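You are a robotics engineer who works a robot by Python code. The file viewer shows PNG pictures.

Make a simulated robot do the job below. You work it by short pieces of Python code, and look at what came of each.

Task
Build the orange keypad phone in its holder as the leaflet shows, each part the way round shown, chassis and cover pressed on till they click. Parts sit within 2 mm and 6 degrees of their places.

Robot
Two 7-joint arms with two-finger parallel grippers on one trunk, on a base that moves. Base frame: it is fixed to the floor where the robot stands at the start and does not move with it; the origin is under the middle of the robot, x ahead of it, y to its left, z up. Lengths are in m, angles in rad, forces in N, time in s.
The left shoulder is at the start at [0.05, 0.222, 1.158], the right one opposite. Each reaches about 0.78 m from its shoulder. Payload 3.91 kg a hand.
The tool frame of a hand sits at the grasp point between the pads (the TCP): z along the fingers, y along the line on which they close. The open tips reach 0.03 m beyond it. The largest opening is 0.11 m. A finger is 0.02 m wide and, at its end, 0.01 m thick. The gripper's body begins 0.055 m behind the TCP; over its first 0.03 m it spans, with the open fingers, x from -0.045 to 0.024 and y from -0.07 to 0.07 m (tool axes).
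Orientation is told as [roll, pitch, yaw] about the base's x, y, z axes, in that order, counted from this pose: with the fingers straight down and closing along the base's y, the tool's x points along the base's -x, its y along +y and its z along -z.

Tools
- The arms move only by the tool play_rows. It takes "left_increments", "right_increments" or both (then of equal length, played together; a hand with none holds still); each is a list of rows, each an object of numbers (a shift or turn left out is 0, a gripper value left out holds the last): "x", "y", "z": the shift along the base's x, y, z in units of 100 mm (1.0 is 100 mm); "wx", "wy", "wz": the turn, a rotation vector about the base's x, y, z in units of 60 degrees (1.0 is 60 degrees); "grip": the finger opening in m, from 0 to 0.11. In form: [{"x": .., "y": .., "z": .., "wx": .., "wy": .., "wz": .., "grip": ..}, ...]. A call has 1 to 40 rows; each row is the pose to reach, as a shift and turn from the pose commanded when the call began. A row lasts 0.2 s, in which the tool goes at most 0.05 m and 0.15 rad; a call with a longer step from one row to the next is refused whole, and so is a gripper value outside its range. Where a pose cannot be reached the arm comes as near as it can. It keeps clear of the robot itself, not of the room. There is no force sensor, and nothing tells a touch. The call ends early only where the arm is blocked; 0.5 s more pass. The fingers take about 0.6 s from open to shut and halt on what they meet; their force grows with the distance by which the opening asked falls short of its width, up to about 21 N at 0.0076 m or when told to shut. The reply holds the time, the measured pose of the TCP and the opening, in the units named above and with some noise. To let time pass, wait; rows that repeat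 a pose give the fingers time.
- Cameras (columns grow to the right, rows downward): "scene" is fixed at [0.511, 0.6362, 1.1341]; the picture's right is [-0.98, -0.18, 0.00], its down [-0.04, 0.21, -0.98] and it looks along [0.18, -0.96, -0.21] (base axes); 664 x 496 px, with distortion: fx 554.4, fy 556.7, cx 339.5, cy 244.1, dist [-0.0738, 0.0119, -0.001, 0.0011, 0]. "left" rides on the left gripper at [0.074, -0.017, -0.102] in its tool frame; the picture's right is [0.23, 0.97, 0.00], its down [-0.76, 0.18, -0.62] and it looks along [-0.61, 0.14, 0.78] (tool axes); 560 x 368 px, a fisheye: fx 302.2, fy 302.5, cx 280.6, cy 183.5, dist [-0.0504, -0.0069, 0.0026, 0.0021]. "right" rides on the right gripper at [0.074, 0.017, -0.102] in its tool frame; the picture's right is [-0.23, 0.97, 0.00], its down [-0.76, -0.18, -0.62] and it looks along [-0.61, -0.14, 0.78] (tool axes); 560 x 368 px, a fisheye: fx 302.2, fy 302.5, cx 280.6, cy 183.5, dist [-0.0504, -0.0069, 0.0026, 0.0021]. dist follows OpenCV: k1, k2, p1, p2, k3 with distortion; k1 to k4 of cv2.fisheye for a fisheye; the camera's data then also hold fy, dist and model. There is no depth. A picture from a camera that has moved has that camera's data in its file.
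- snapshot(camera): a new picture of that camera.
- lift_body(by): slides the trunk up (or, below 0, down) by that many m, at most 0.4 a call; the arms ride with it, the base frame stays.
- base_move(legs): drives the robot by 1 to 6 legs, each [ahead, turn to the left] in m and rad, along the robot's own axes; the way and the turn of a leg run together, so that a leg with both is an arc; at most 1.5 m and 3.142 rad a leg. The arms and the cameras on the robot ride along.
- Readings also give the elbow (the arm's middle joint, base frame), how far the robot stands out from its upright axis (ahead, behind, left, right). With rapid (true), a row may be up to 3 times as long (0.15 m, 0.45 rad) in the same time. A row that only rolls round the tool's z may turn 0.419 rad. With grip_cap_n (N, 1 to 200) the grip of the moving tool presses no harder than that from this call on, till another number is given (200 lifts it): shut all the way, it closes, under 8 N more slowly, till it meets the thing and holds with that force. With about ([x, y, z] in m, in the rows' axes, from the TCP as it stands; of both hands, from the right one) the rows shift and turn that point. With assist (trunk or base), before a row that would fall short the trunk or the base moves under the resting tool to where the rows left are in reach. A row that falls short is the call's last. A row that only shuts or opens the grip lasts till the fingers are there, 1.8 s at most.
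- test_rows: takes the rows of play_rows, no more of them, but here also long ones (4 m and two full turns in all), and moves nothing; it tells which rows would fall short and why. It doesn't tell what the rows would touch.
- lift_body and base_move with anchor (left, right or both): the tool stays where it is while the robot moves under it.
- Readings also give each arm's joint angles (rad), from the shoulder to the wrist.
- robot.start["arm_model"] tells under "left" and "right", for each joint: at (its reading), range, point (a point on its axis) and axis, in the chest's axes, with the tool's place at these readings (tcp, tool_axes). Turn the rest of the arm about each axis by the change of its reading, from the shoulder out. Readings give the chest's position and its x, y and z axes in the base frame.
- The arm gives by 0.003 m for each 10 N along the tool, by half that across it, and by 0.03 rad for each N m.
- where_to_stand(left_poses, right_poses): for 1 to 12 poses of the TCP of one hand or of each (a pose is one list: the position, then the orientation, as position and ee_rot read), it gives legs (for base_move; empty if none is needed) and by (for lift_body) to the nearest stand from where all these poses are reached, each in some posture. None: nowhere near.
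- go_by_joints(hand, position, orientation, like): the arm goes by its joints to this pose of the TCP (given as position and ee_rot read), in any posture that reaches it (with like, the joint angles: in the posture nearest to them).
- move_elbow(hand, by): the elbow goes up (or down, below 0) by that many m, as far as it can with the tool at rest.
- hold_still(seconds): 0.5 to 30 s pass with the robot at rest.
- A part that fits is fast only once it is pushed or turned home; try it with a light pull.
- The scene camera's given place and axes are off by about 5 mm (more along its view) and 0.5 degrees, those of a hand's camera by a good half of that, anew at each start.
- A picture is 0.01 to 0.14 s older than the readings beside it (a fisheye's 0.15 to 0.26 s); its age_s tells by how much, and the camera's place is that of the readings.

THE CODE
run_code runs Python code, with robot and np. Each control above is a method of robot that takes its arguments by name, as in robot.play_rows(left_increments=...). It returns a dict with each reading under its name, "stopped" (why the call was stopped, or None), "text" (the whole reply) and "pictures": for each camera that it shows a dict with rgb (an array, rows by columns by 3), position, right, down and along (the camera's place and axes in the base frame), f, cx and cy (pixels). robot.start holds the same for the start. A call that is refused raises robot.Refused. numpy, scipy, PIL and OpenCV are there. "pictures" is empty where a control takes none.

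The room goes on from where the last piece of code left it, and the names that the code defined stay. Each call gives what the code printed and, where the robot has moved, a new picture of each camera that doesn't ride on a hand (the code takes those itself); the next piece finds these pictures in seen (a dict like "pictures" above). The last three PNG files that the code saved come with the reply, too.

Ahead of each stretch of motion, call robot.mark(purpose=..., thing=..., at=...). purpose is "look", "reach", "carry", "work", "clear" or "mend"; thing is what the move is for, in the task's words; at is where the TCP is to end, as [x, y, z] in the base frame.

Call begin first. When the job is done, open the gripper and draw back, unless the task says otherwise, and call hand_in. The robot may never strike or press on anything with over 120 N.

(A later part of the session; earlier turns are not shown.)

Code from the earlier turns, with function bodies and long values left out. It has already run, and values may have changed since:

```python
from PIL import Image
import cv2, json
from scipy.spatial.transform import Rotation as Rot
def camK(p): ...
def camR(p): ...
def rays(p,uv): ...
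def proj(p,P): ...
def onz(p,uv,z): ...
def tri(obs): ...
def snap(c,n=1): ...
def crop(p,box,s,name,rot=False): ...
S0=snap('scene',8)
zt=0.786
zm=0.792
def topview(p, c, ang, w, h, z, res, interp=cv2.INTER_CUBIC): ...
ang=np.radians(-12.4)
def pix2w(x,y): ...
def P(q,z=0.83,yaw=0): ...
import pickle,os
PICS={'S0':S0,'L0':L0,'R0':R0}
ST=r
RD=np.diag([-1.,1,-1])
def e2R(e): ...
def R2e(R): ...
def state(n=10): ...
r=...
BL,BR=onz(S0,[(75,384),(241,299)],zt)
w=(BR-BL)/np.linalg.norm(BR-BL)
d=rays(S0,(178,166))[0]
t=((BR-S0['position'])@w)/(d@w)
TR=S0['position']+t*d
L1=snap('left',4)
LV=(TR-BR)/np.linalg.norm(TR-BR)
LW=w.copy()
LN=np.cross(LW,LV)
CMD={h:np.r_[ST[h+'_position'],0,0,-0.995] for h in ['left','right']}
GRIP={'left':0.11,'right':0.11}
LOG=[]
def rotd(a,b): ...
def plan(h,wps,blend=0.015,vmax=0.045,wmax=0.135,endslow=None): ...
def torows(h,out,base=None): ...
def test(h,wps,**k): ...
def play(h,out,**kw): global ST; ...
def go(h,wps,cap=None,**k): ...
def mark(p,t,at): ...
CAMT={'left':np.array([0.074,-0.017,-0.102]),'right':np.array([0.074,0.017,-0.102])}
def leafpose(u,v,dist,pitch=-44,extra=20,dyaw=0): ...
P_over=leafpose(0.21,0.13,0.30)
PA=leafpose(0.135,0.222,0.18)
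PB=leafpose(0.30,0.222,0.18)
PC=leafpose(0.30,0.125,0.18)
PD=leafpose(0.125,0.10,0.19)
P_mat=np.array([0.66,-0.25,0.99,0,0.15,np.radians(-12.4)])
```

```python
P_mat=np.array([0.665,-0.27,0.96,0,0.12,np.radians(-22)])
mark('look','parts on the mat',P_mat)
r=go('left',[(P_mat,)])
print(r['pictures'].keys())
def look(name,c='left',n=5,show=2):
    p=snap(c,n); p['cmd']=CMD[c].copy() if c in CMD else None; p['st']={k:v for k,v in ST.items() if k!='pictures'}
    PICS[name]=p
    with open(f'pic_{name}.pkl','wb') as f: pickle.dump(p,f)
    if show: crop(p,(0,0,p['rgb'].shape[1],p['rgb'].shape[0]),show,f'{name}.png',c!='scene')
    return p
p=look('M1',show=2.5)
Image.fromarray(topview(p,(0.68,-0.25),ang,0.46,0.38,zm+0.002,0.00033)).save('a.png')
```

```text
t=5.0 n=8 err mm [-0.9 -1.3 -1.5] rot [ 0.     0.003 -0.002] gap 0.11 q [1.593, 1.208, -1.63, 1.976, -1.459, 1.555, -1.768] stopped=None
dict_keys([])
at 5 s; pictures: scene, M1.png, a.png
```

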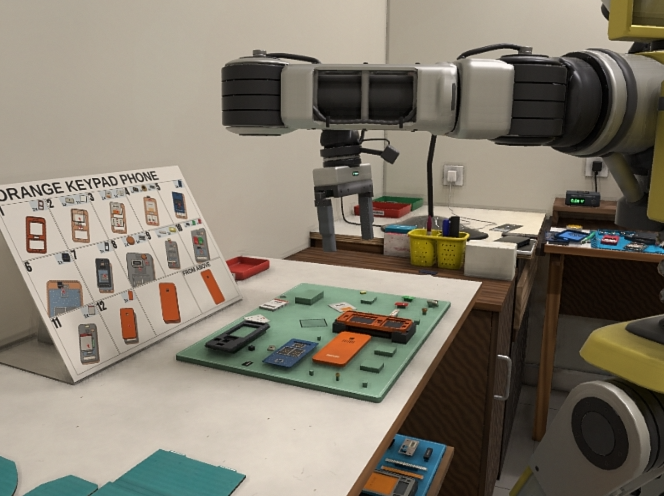

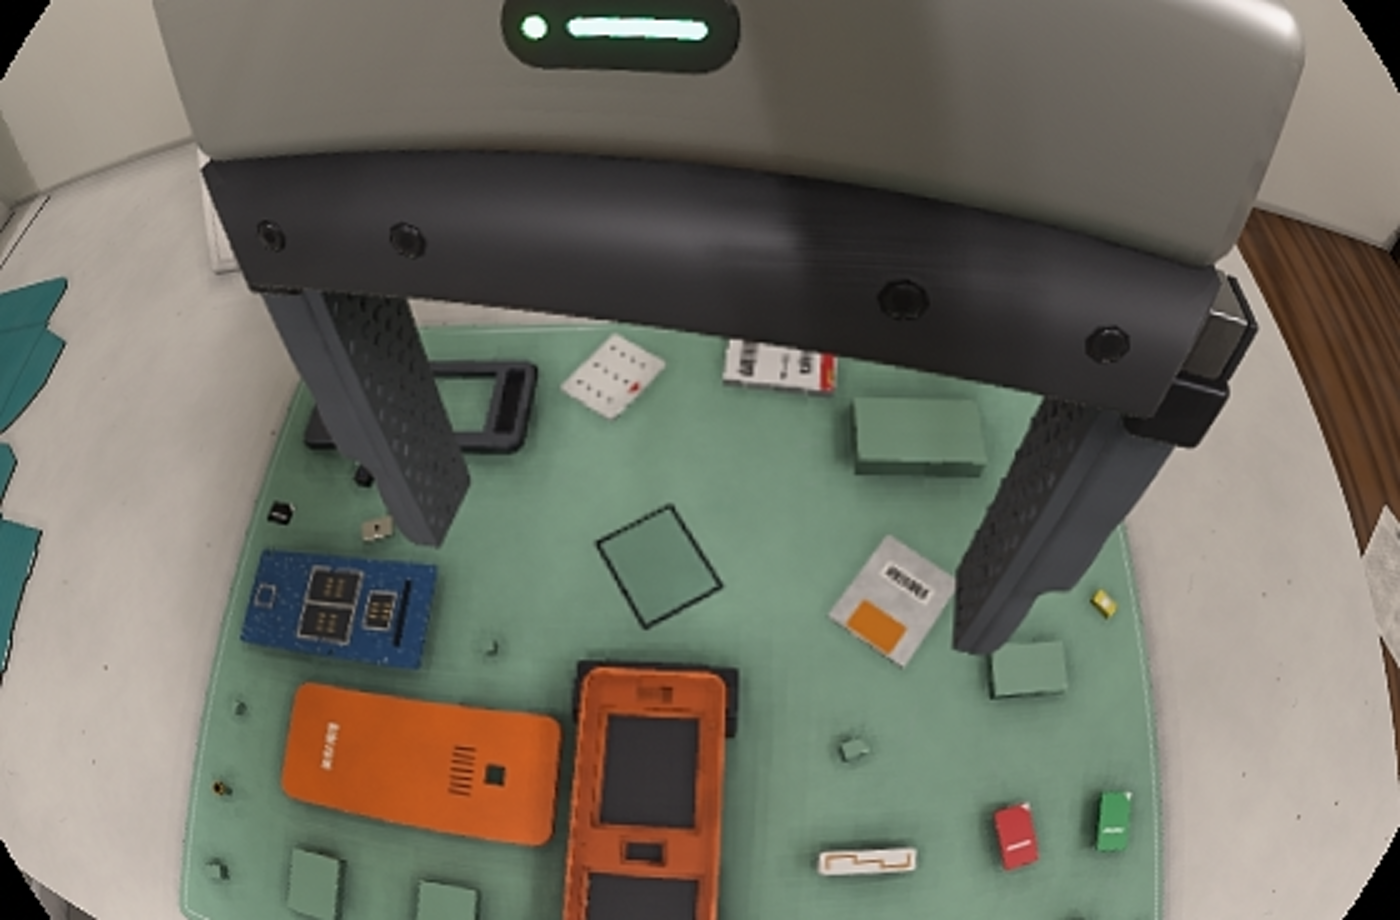

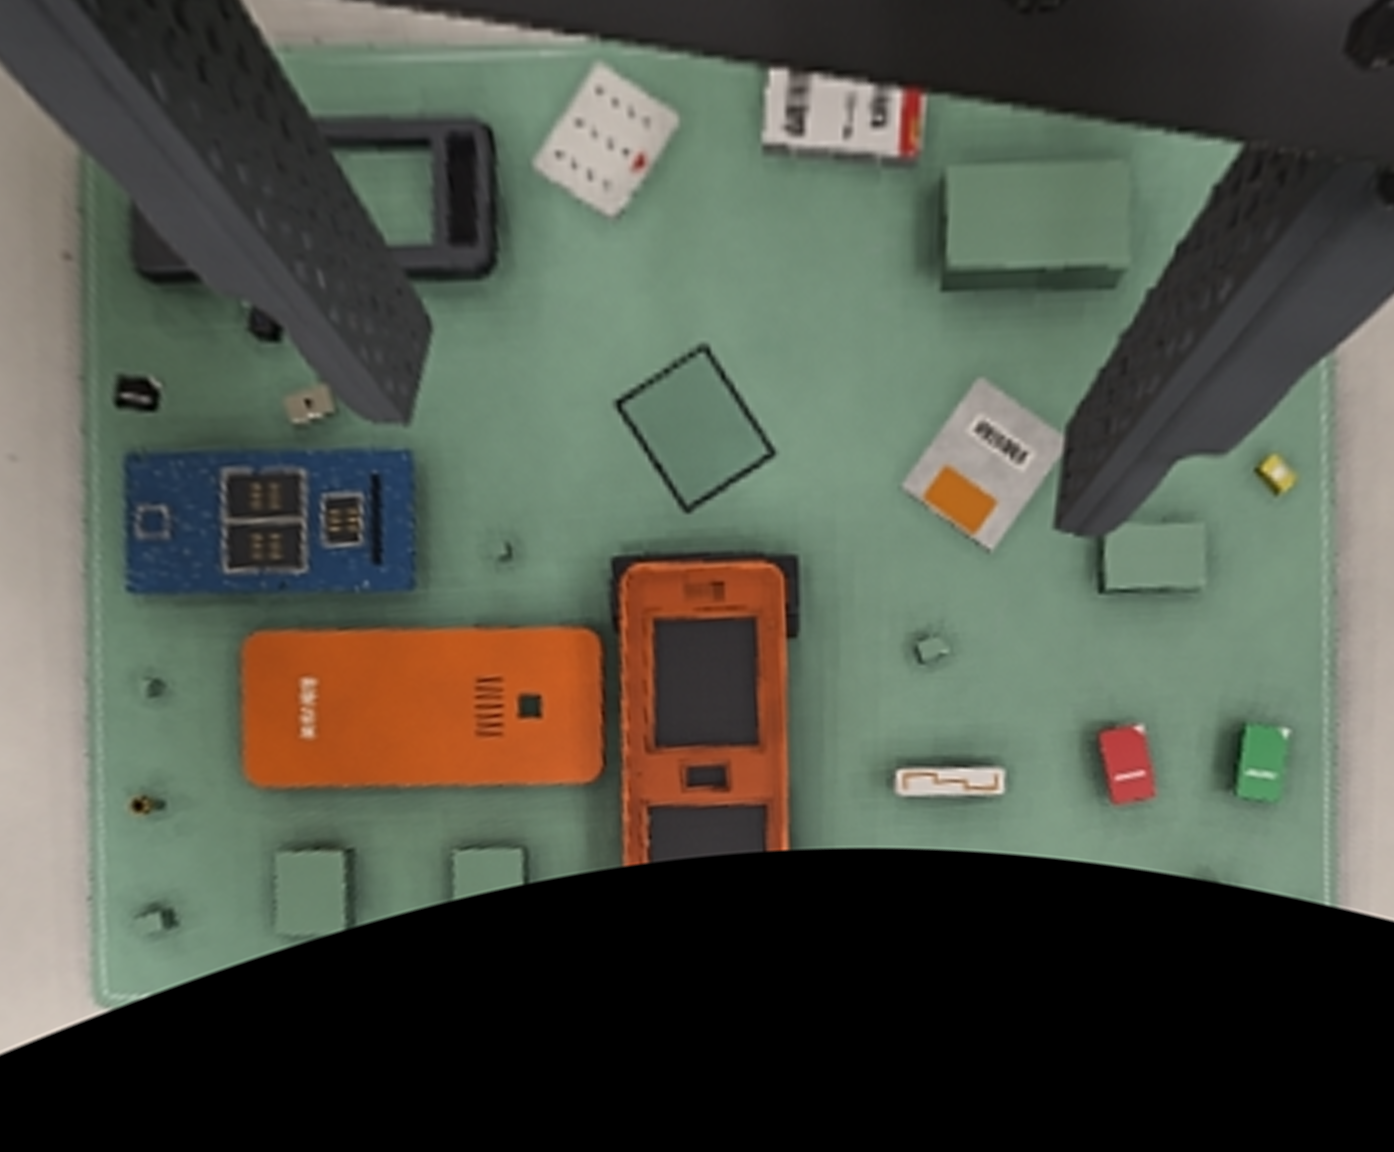

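```python
def unrot(x,y,s): return (559-((x+.5)/s-.5),367-((y+.5)/s-.5))
print(tri([(S0,(178,166)),(L1,unrot(116,103,2))]),TR)
print(tri([(S0,(241,299)),(L1,unrot(213,376,2))]),BR)
def leafview(p,u0,u1,v0,v1,res,off=0.0):
    W=int((u1-u0)/res); H=int((v1-v0)/res)
    X,Y=np.meshgrid(u0+(np.arange(W)+.5)*res,v1-(np.arange(H)+.5)*res)
    Pw=BL+X[...,None]*LW+Y[...,None]*LV+off*LN
    uv=proj(p,Pw.reshape(-1,3)).reshape(H,W,2).astype(np.float32)
    return cv2.remap(p['rgb'],uv[...,0],uv[...,1],cv2.INTER_LANCZOS4)
```

```text
(array([ 1.03696621, -0.41316841,  1.04906281]), [array([0.6, 2. ]), array([0.7, 1.8])]) [ 1.04381132 -0.42449414  1.05229826]
(array([ 0.89941488, -0.38272502,  0.78716049]), [array([1.1, 1.2]), array([0.8, 1.4])]) [ 0.90562189 -0.39330307  0.786     ]
at 5 s; pictures: none, as the robot has not moved
```

```python
sh=np.array([-0.004,0.006,0]); BL=BL+sh; BR=BR+sh; TR=TR+sh
PA=leafpose(0.13,0.222,0.178); PB=leafpose(0.295,0.222,0.178); PC=leafpose(0.29,0.128,0.178); PD=leafpose(0.115,0.10,0.185)
mark('look','leaflet',PC)
r=go('left',[(PC,)])
p=look('LC',n=8,show=2)
Image.fromarray(leafview(p,0.15,0.42,0.04,0.21,0.00018)).save('a.png')
```

```text
tcp [ 1.033 -0.12   1.038] tip clear 0.025 body 0.091 lowest 1.009
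tcp [ 0.997 -0.281  1.038] tip clear 0.025 body 0.091 lowest 1.009
tcp [ 0.955 -0.266  0.955] tip clear 0.025 body 0.091 lowest 0.926
tcp [ 0.974 -0.092  0.933] tip clear 0.032 body 0.098 lowest 0.904
t=7.1 n=8 err mm [ 0.9 -1.5 -1.2] rot [ 0.001 -0.001 -0.001] gap 0.11 q [1.466, 1.258, -1.665, 1.511, -2.346, 1.058, -1.838] stopped=None
at 7 s; pictures: scene, LC.png, a.png
```

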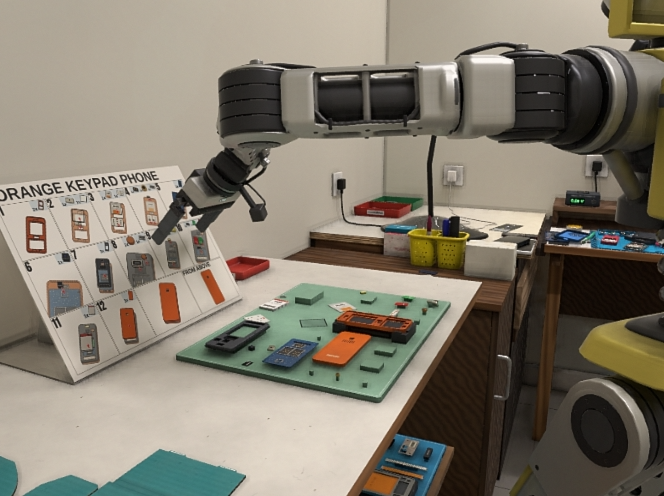

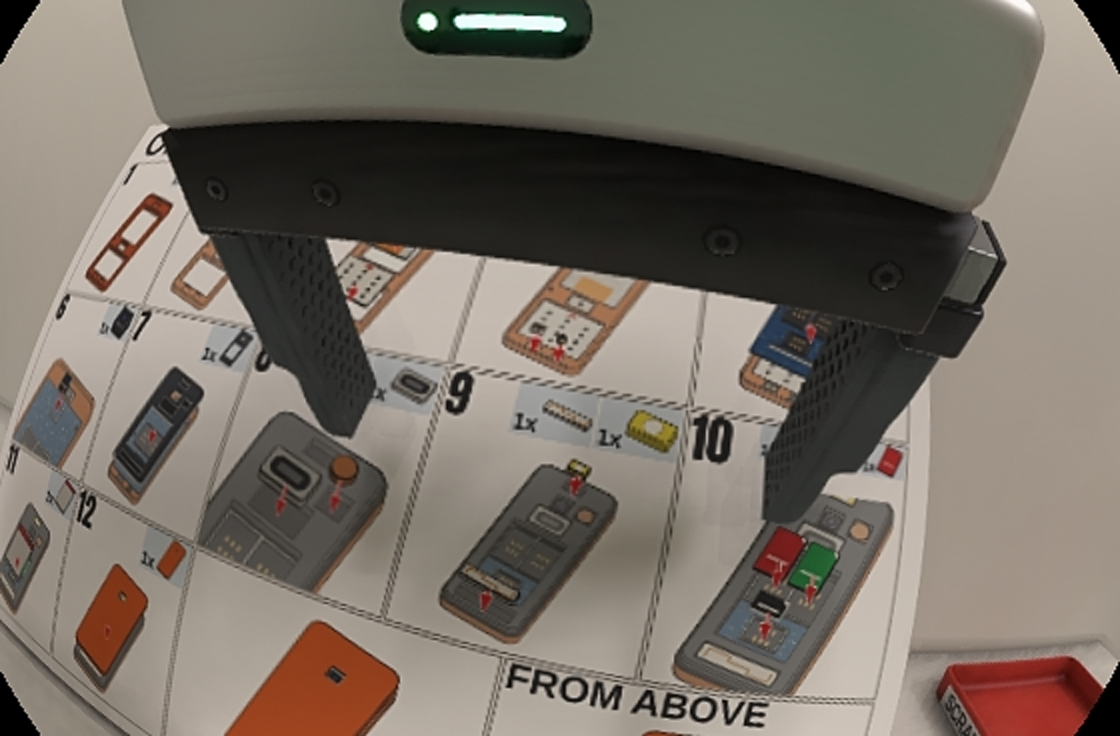

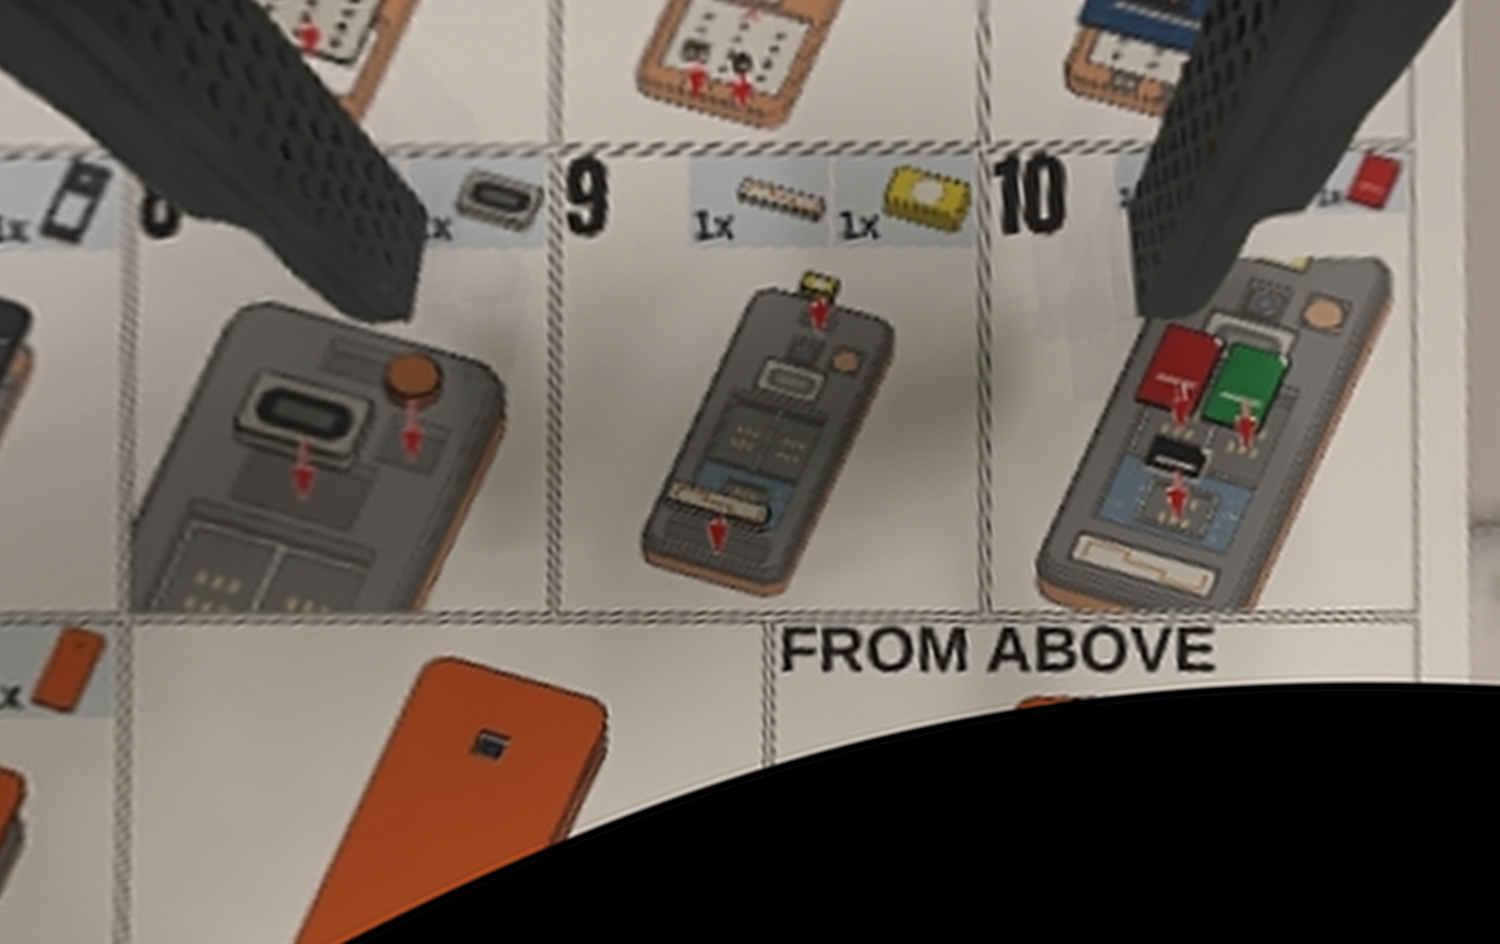

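```python
PB=leafpose(0.29,0.232,0.174); PA=leafpose(0.165,0.232,0.174)
mark('look','leaflet',PB)
r=go('left',[(PB,)])
p=look('LB',n=8,show=0)
Image.fromarray(leafview(p,0.17,0.42,0.15,0.28,0.00016)).save('a.png')
mark('look','leaflet',PA)
r=go('left',[(PA,)])
p=look('LA',n=8,show=0)
Image.fromarray(leafview(p,0.03,0.28,0.15,0.28,0.00016)).save('b.png')
```

```text
tcp [ 1.006 -0.277  1.045] tip clear 0.021 body 0.087 lowest 1.016
tcp [ 1.034 -0.155  1.045] tip clear 0.021 body 0.087 lowest 1.016
t=8.2 n=4 err mm [-0.6 -2.1 -2.2] rot [-0.001 -0.003 -0.003] gap 0.11 q [1.651, 1.162, -1.62, 1.246, -2.169, 1.122, -2.152] stopped=None
t=9.6 n=4 err mm [-0.7 -1.4  1.3] rot [-0.002 -0.005 -0.004] gap 0.11 q [1.641, 1.456, -1.583, 1.325, -2.084, 1.026, -2.372] stopped=None
at 10 s; pictures: scene, a.png, b.png
```

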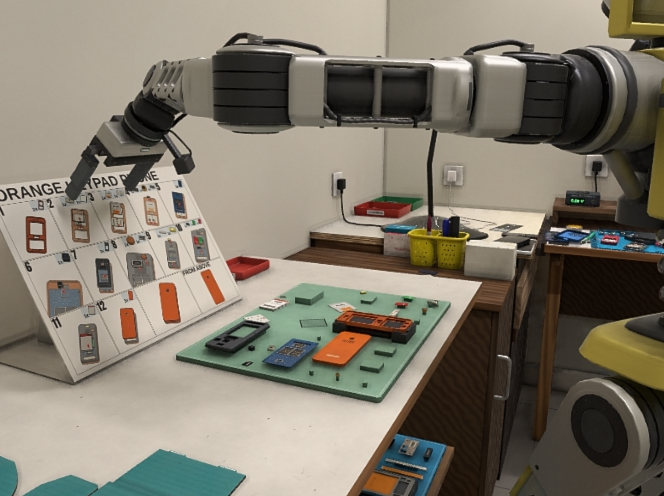

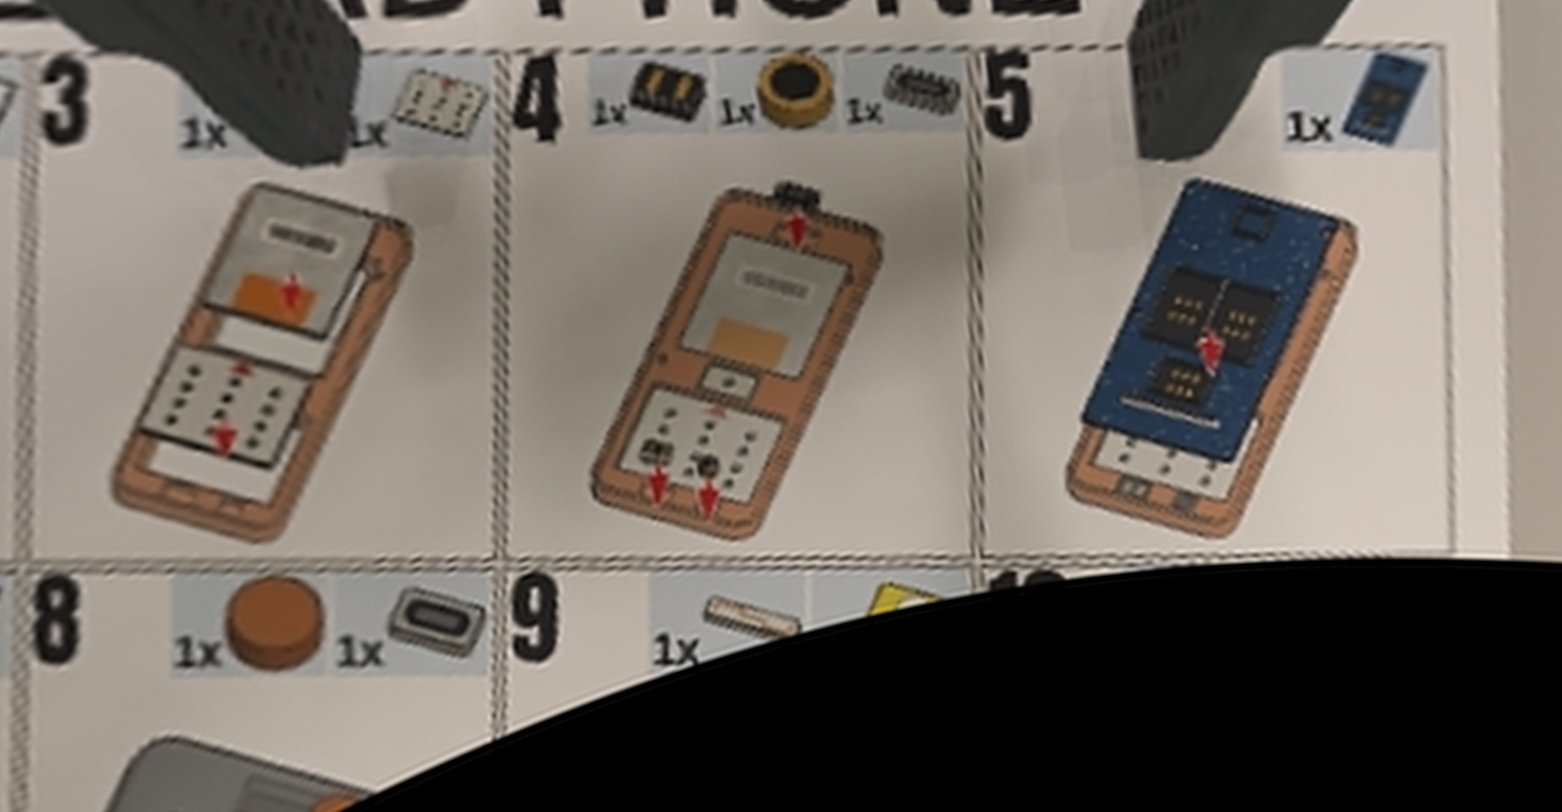

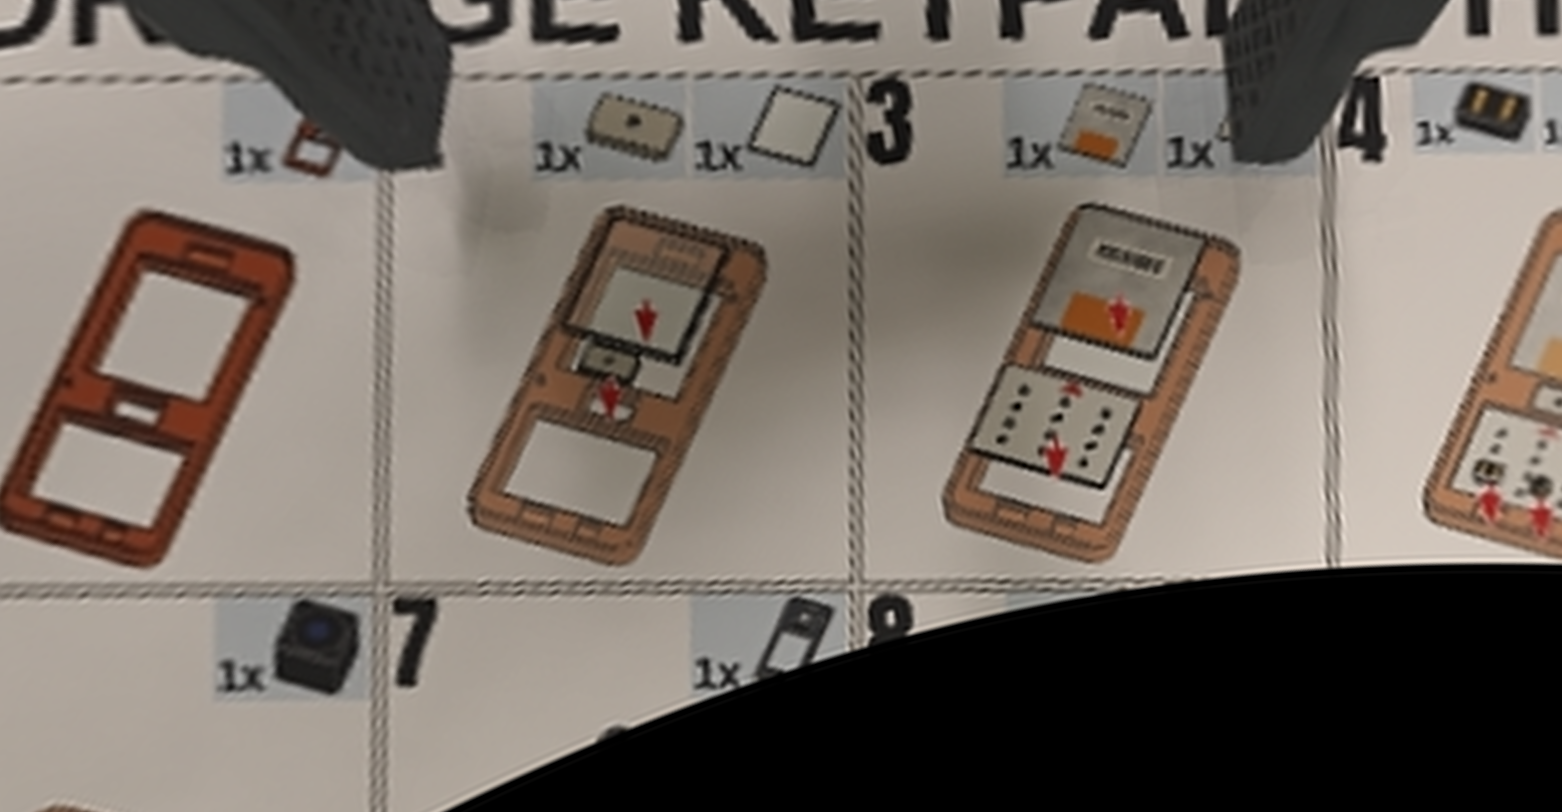

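```python
PD=leafpose(0.09,0.105,0.205)
mark('look','leaflet',PD)
r=go('left',[(PD,)])
p=look('LD',n=8,show=0)
Image.fromarray(leafview(p,0.0,0.22,0.0,0.19,0.00016)).save('a.png')
Image.fromarray(leafview(PICS['LC'],0.33,0.41,0.095,0.175,0.00008)).save('b.png')
Image.fromarray(leafview(PICS['LB'],0.25,0.33,0.185,0.275,0.00008)).save('c.png')
```

```text
tcp [ 0.964 -0.066  0.946] tip clear 0.052 body 0.118 lowest 0.918
t=11.0 n=5 err mm [-1.  -0.8  0.3] rot [-0.003 -0.    -0.001] gap 0.11 q [1.545, 1.81, -1.792, 1.707, -2.251, 0.789, -2.128] stopped=None
at 11 s; pictures: scene, a.png, b.png, c.png
```

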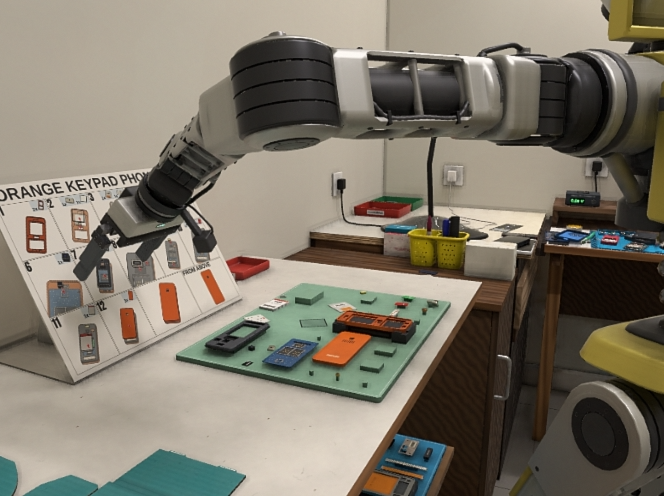

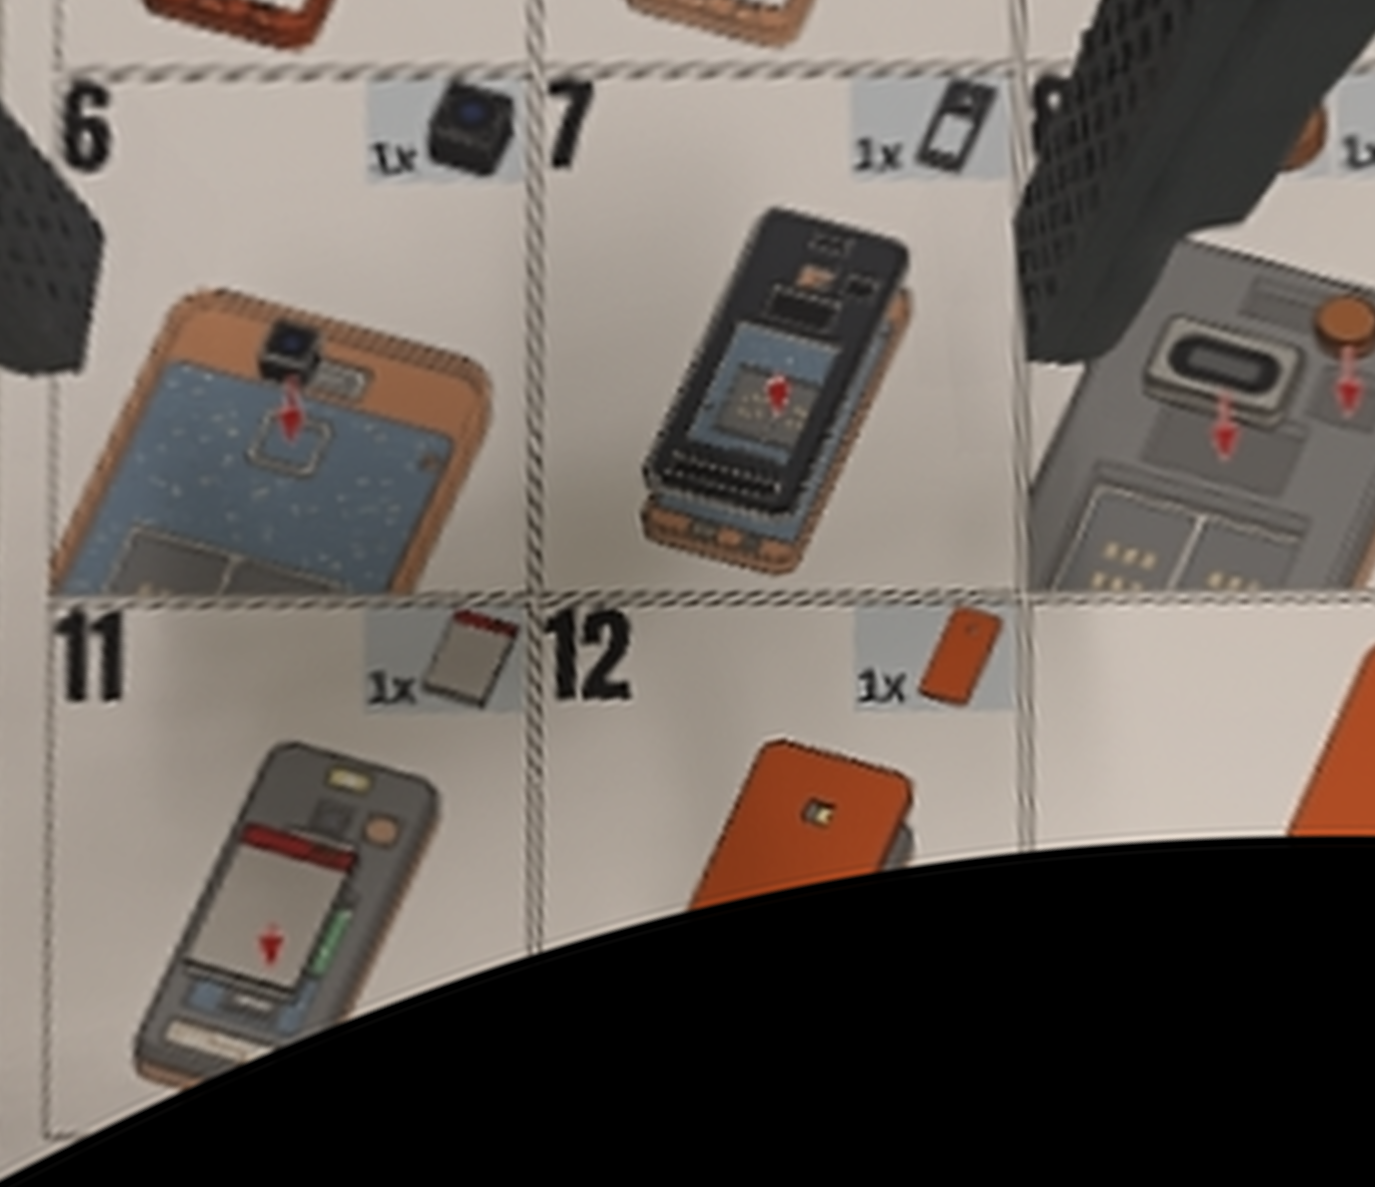

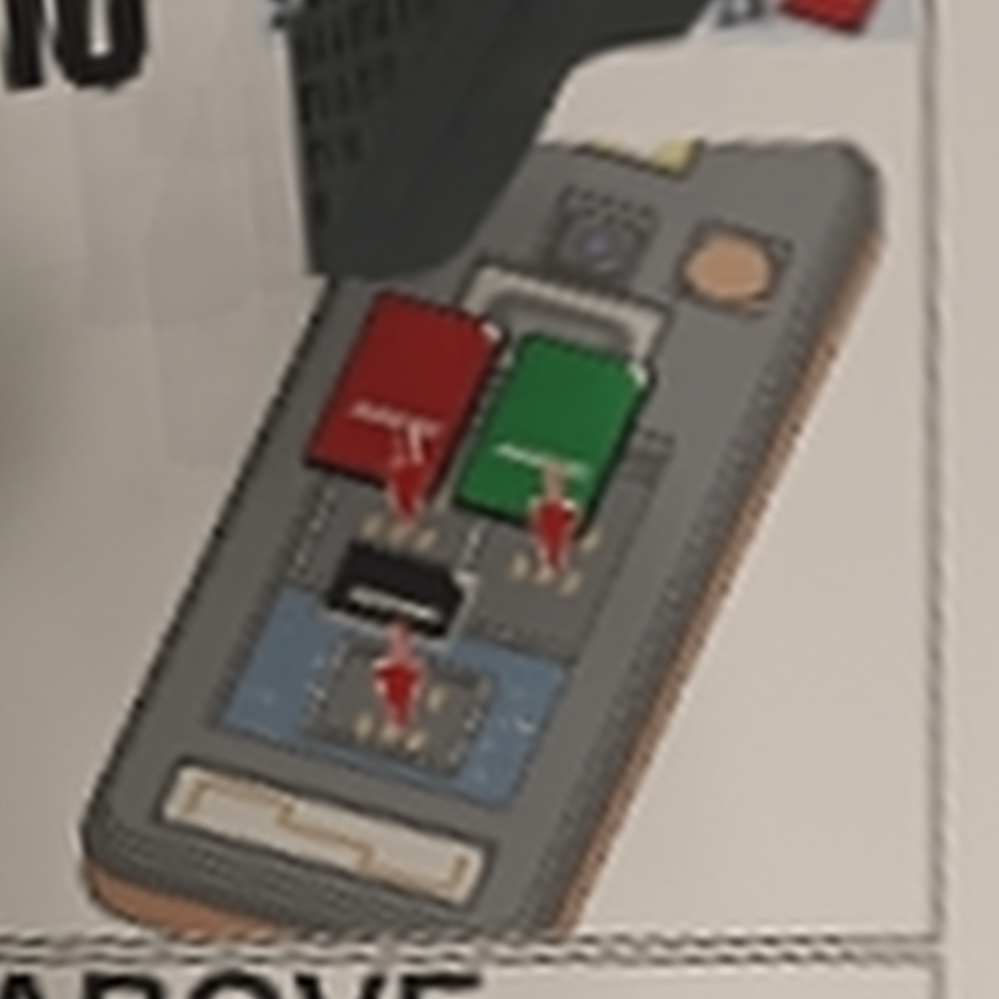

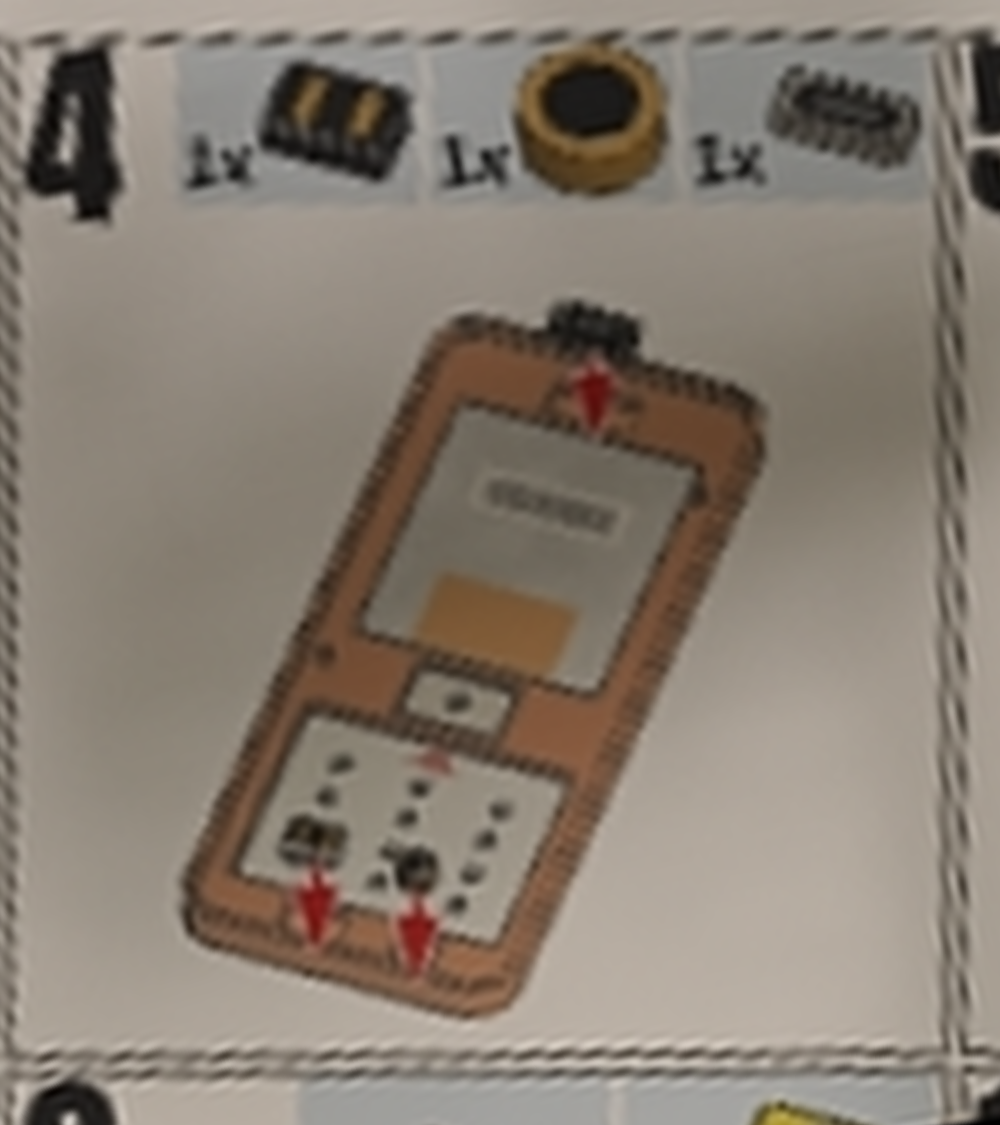

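```python
np.set_printoptions(suppress=True,linewidth=160)
PICS['L1']=L1
for n in ['M1','LC','LB','LA','LD']:
    p=PICS[n]; c=p['cmd']; Rc=e2R(c[3:]); st=p['st']; Rm=e2R(st['left_ee_rot'])
    print(n,'vs cmd',np.round(Rc.T@(p['position']-c[:3])*1000,1),np.round(Rot.from_matrix(Rc.T@camR(p)).as_rotvec(),4),
      'vs read',np.round(Rm.T@(p['position']-st['left_position'])*1000,1),np.round(Rot.from_matrix(Rm.T@camR(p)).as_rotvec(),4),st['robot x, y, heading'],st['chest position'])
Rn=np.array([[0.23,0.97,0],[-0.76,0.18,-0.62],[-0.61,0.14,0.78]]).T
print(Rot.from_matrix(Rn).as_rotvec())
print(ST['text'])
```

```text
M1 vs cmd [  72.5  -17.3 -102.8] [-0.5657 -0.4494  1.2884] vs read [  72.6  -16.  -104.1] [-0.5686 -0.4507  1.286 ] [0.2142, -0.1116, -0.995] [0.212, -0.1162, 1.1572]
LC vs cmd [  71.4  -18.5 -102.5] [-0.5689 -0.4542  1.289 ] vs read [  71.3  -17.2 -104.3] [-0.5679 -0.4532  1.2877] [0.2142, -0.1116, -0.995] [0.2123, -0.1157, 1.1612]
LB vs cmd [  72.5  -17.9 -101.3] [-0.5689 -0.4507  1.288 ] vs read [  70.5  -16.1 -102.9] [-0.5691 -0.4462  1.288 ] [0.2142, -0.1116, -0.995] [0.2123, -0.1157, 1.1613]
LA vs cmd [  73.7  -17.3 -101.8] [-0.5674 -0.4542  1.2864] vs read [  73.8  -16.3 -100.9] [-0.567  -0.4474  1.2865] [0.2142, -0.1116, -0.995] [0.2123, -0.1157, 1.1613]
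LD vs cmd [  72.5  -18.1 -103. ] [-0.565  -0.4513  1.2849] vs read [  72.   -17.2 -102.2] [-0.5662 -0.4493  1.2872] [0.2142, -0.1116, -0.995] [0.2127, -0.1159, 1.1561]
[-0.56719337 -0.4513684   1.28471283]
t: 11.0
left_position: [0.9631, -0.067, 0.9464]
left_ee_rot: [-0.004, -0.769, -0.22]
left_finger_gap: 0.11
left_joint angles: [1.545, 1.81, -1.792, 1.707, -2.251, 0.789, -2.128]
left_elbow: [0.644, 0.1684, 1.1554]
right_position: [0.149, -0.514, 1.1299]
right_ee_rot: [0.0, -0.001, -0.993]
right_finger_gap: 0.11
right_joint angles: [-0.106, 2.155, 0.513, 2.199, -0.888, 1.503, -2.351]
right_elbow: [-0.1314, -0.4399, 1.3248]
left joints allow a turn about the tool's z of: [0.873, -5.76]
trunk travel left (down, up): [-0.4, 0.082]
robot x, y, heading: [0.2142, -0.1116, -0.995]
stands out: [0.434, 0.293, 0.721, 0.539]
chest position: [0.2127, -0.1159, 1.1561]
chest axes: [[0.5456, -0.838, 0.0], [0.838, 0.5456, 0.0], [0.0, 0.0, 1.0]]
at 11 s; pictures: none, as the robot has not moved
```

```python
MT0=np.array([0.0724,-0.0175,-0.1025]); MR0=Rot.from_rotvec([-0.5673,-0.4514,1.287]).as_matrix()
def mkcam(p,pos,R):
    q=dict(p); q['position']=np.array(pos); q['right'],q['down'],q['along']=R.T; return q
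def zoom(p,box,s,lines=(),pts=(),gain=1.0,gamma=1.0,grid=10):
    """crop in native pixel coords, shown turned by 180 deg; ticks are labelled in native coords"""
    x0,y0,x1,y1=box; a=(p['f32'] if 'f32' in p else p['rgb'].astype(np.float32))
    W=int((x1-x0)*s); H=int((y1-y0)*s)
    X,Y=np.meshgrid(x1-np.arange(W)/s,y1-np.arange(H)/s)
    im=cv2.remap(a,X.astype(np.float32),Y.astype(np.float32),cv2.INTER_CUBIC)
    im=np.clip(255*(np.clip(im*gain,0,255)/255)**gamma,0,255).astype(np.uint8).copy()
    f=lambda uv:np.round(np.c_[(x1-uv[:,0])*s,(y1-uv[:,1])*s]*16).astype(np.int32)
    for uv,col in lines: cv2.polylines(im,[f(np.asarray(uv))],False,col,1,cv2.LINE_AA,4)
    for uv,col in pts:
        for q in f(np.asarray(uv).reshape(-1,2)): cv2.circle(im,tuple(int(v) for v in q),40,col,1,cv2.LINE_AA,4)
    if grid:
        for x in range(int(np.ceil(x0/grid))*grid,int(x1)+1,grid):
            cv2.line(im,(int((x1-x)*s),0),(int((x1-x)*s),8),(255,255,0),1); cv2.putText(im,str(x),(int((x1-x)*s)-12,20),0,0.4,(255,255,0),1)
        for y in range(int(np.ceil(y0/grid))*grid,int(y1)+1,grid):
            cv2.line(im,(0,int((y1-y)*s)),(8,int((y1-y)*s)),(255,255,0),1); cv2.putText(im,str(y),(10,int((y1-y)*s)+4),0,0.4,(255,255,0),1)
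    return im
def poly(P,n=12):
    P=np.asarray(P,float); return np.concatenate([P[i]+(P[i+1]-P[i])*np.linspace(0,1,n)[:,None] for i in range(len(P)-1)])
def fingerlines(cam,g,hw=0.01,zt_=0.03,th=0.01):
    L=[]
    for s in(-1,1):
        y=s*g/2; y2=s*(g/2+th)
        L.append((proj(cam,poly([[hw,y,-0.02],[hw,y,zt_],[-hw,y,zt_],[-hw,y,-0.02]])),(0,255,0)))
        L.append((proj(cam,poly([[hw,y,zt_],[hw,y2,zt_],[hw,y2,0.015]])),(0,255,255)))
    return L
def save(name,*ims):
    h=max(i.shape[0] for i in ims); Image.fromarray(np.hstack([np.pad(i,((0,h-i.shape[0]),(0,4),(0,0))) for i in ims])).save(name)
p=PICS['M1']; ct=mkcam(p,MT0,MR0)
save('a.png',zoom(p,(130,95,200,215),9,fingerlines(ct,0.11),gain=1.5),zoom(p,(360,135,440,255),9,fingerlines(ct,0.11),gain=1.5))
save('b.png',zoom(p,(130,95,200,215),9,gain=1.8),zoom(p,(360,135,440,255),9,gain=1.8))
```

```text
at 11 s; pictures: a.png, b.png
```

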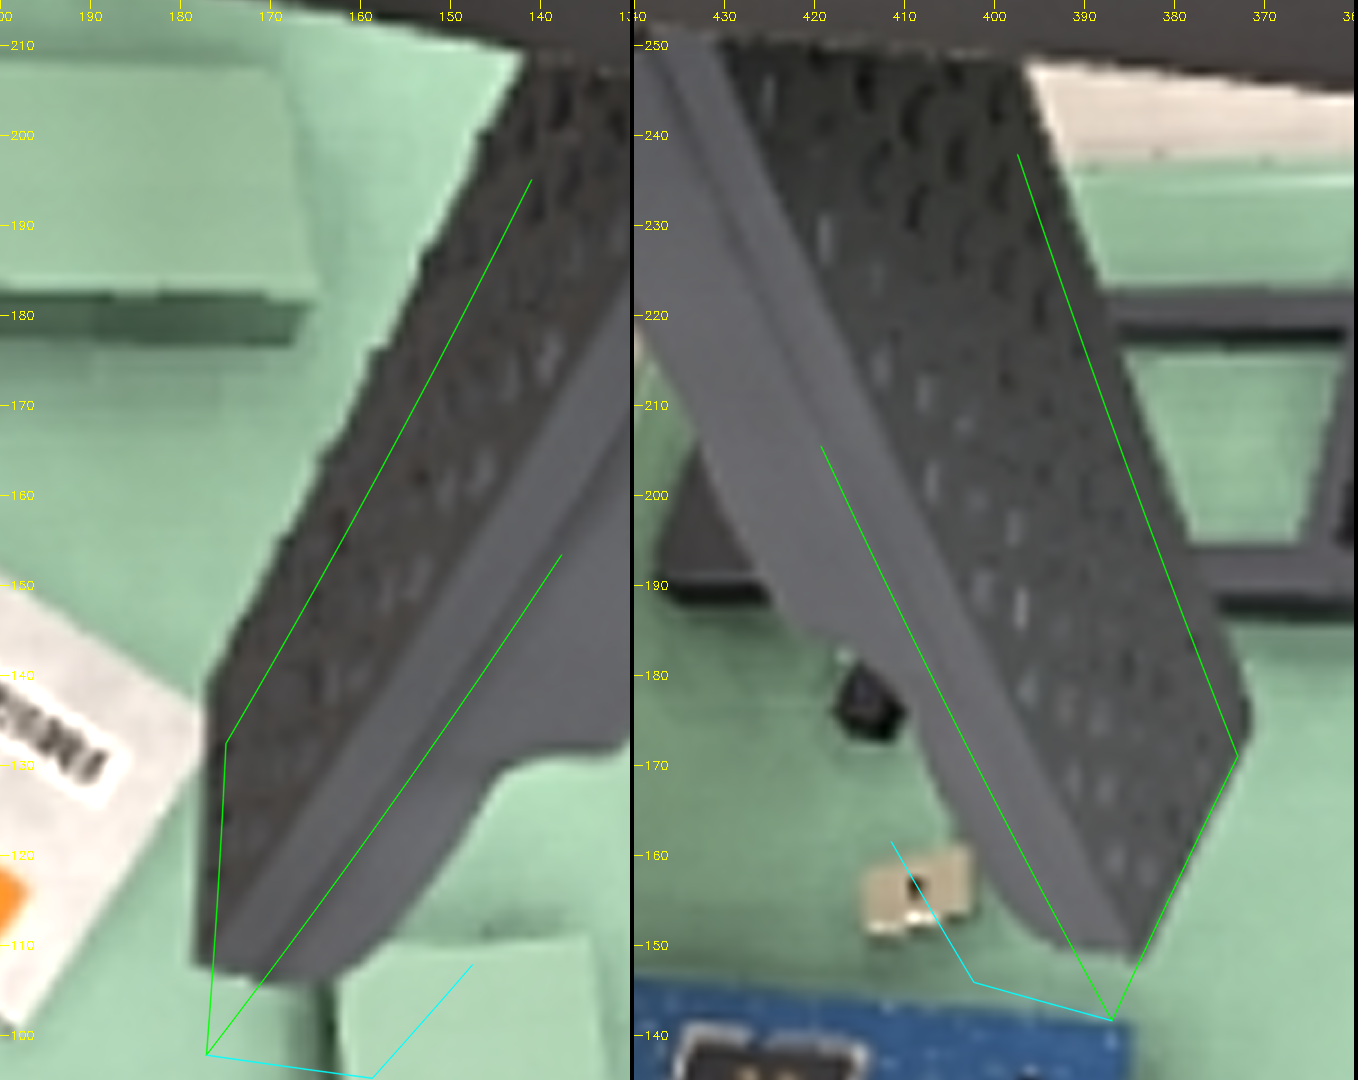

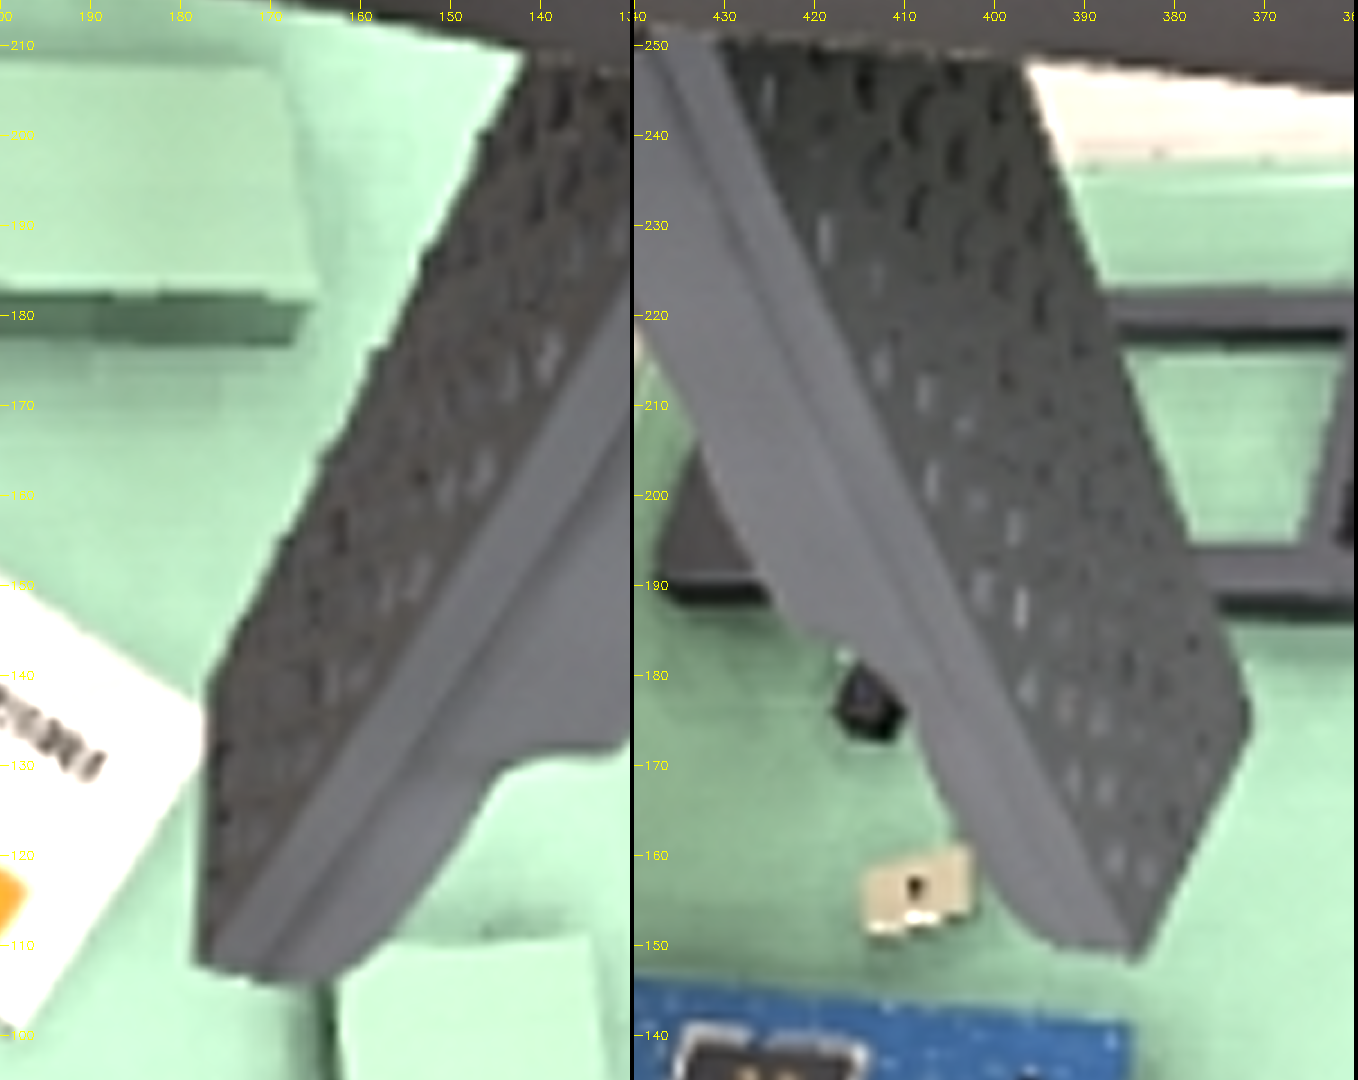

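```python
from scipy.optimize import least_squares
def gripmask(open_=True):
    m=np.ones((368,560),np.uint8)
    cv2.fillPoly(m,[np.array([[60,368],[60,200],[88,165],[120,128],[160,100],[184,102],[183,140],[150,205],[392,240],[366,176],[380,143],[400,146],[440,195],[470,250],[490,300],[490,368]])],0)
    cv2.fillPoly(m,[np.array([[0,368],[0,200],[70,190],[70,368]])],0)
    return m
GM=gripmask()
def planeview(p,O,ax,ay,u0,u1,v0,v1,res,mask=None):
    W=int((u1-u0)/res); H=int((v1-v0)/res)
    X,Y=np.meshgrid(u0+(np.arange(W)+.5)*res,v1-(np.arange(H)+.5)*res)
    Pw=O+X[...,None]*ax+Y[...,None]*ay
    uv=proj(p,Pw.reshape(-1,3)).reshape(H,W,2).astype(np.float32)
    im=cv2.remap(p['f32'],uv[...,0],uv[...,1],cv2.INTER_CUBIC)
    m=cv2.remap(GM if mask is None else mask,uv[...,0],uv[...,1],cv2.INTER_NEAREST)
    return im,m,uv
def submatch(A,B,x,y,r=20,sr=14):
    t=A[y-r:y+r+1,x-r:x+r+1]; s=B[y-r-sr:y+r+sr+1,x-r-sr:x+r+sr+1]
    if t.shape[:2]!=(2*r+1,2*r+1) or s.shape[:2]!=(2*(r+sr)+1,)*2: return None
    c=cv2.matchTemplate(s,t,cv2.TM_CCOEFF_NORMED); _,mx,_,(i,j)=cv2.minMaxLoc(c)
    if i in(0,2*sr) or j in (0,2*sr): return None
    dx=0.5*(c[j,i-1]-c[j,i+1])/(c[j,i-1]-2*c[j,i]+c[j,i+1]); dy=0.5*(c[j-1,i]-c[j+1,i])/(c[j-1,i]-2*c[j,i]+c[j+1,i])
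    return x+i-sr+dx,y+j-sr+dy,mx
def samp(uv,x,y): return cv2.getRectSubPix(uv[...,0],(1,1),(float(x),float(y)))[0,0],cv2.getRectSubPix(uv[...,1],(1,1),(float(x),float(y)))[0,0]
names=['LA','LB','LC','LD']; V={n:planeview(PICS[n],BL,LW,LV,0,0.42,0,0.3,0.0004) for n in names}
G={n:cv2.GaussianBlur(V[n][0].mean(2),(0,0),1.2) for n in names}
Mk={n:cv2.erode(V[n][1],np.ones((61,61),np.uint8)) for n in names}
pairs=[]
for i,a in enumerate(names):
    for b in names[i+1:]:
        m=Mk[a]&Mk[b]
        if m.sum()<100: continue
        f=cv2.goodFeaturesToTrack(G[a],80,0.1,20,mask=m,blockSize=15)
        if f is None: continue
        k=0
        for x,y in f.reshape(-1,2).astype(int):
            r=submatch(G[a],G[b],x,y,16,20)
            if r and r[2]>0.9: pairs.append((a,b,V[a][2][y,x].astype(float),np.array(samp(V[b][2],r[0],r[1]),float))); k+=1
        print(a,b,k)
def lres(x,mode,prior=True):
    n=Rot.from_rotvec(x[0]*LW+x[1]*LV).apply(LN); O=BL+x[2]*LN; dR=Rot.from_rotvec(x[3:6]).as_matrix(); cams={}
    for i,nm in enumerate(names):
        p=PICS[nm]
        if mode=='cam': pos=p['position']; R=camR(p)
        elif mode=='cmd': Rc=e2R(p['cmd'][3:]); pos=p['cmd'][:3]+Rc@MT0; R=Rc@MR0
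        else: Rc=e2R(p['st']['left_ee_rot']); pos=np.array(p['st']['left_position'])+Rc@MT0; R=Rc@MR0
        cams[nm]=mkcam(p,pos,R@dR)
    out=[]
    for a,b,ua,ub in pairs:
        d=rays(cams[a],ua)[0]; X=cams[a]['position']+d*((O-cams[a]['position'])@n)/(d@n); out+=list(proj(cams[b],X)[0]-ub)
    return np.r_[out,x[3:6]/0.005]
for mode in['cam','cmd','read']:
    s=least_squares(lres,np.zeros(6),args=(mode,),loss='soft_l1',x_scale=0.001); print(mode,s.x.round(4),'rms',np.sqrt(np.mean(s.fun[:-3]**2)),'med',np.median(np.abs(s.fun[:-3])))
```

```text
LA LB 43
LA LC 16
LA LD 10
LB LC 32
LB LD 0
LC LD 7
cam [-0.0321 -0.0172 -0.0079  0.0161  0.0043 -0.0203] rms 1.1364205057237966 med 0.5265847917580686
cmd [-0.0227 -0.0316 -0.0135  0.0155 -0.0052 -0.0152] rms 1.5685818021062201 med 0.9943542021908911
read [-0.0212 -0.0201 -0.0116  0.0004 -0.0021  0.0027] rms 0.8780467547283065 med 0.3078209240933347
at 11 s; pictures: none, as the robot has not moved
```

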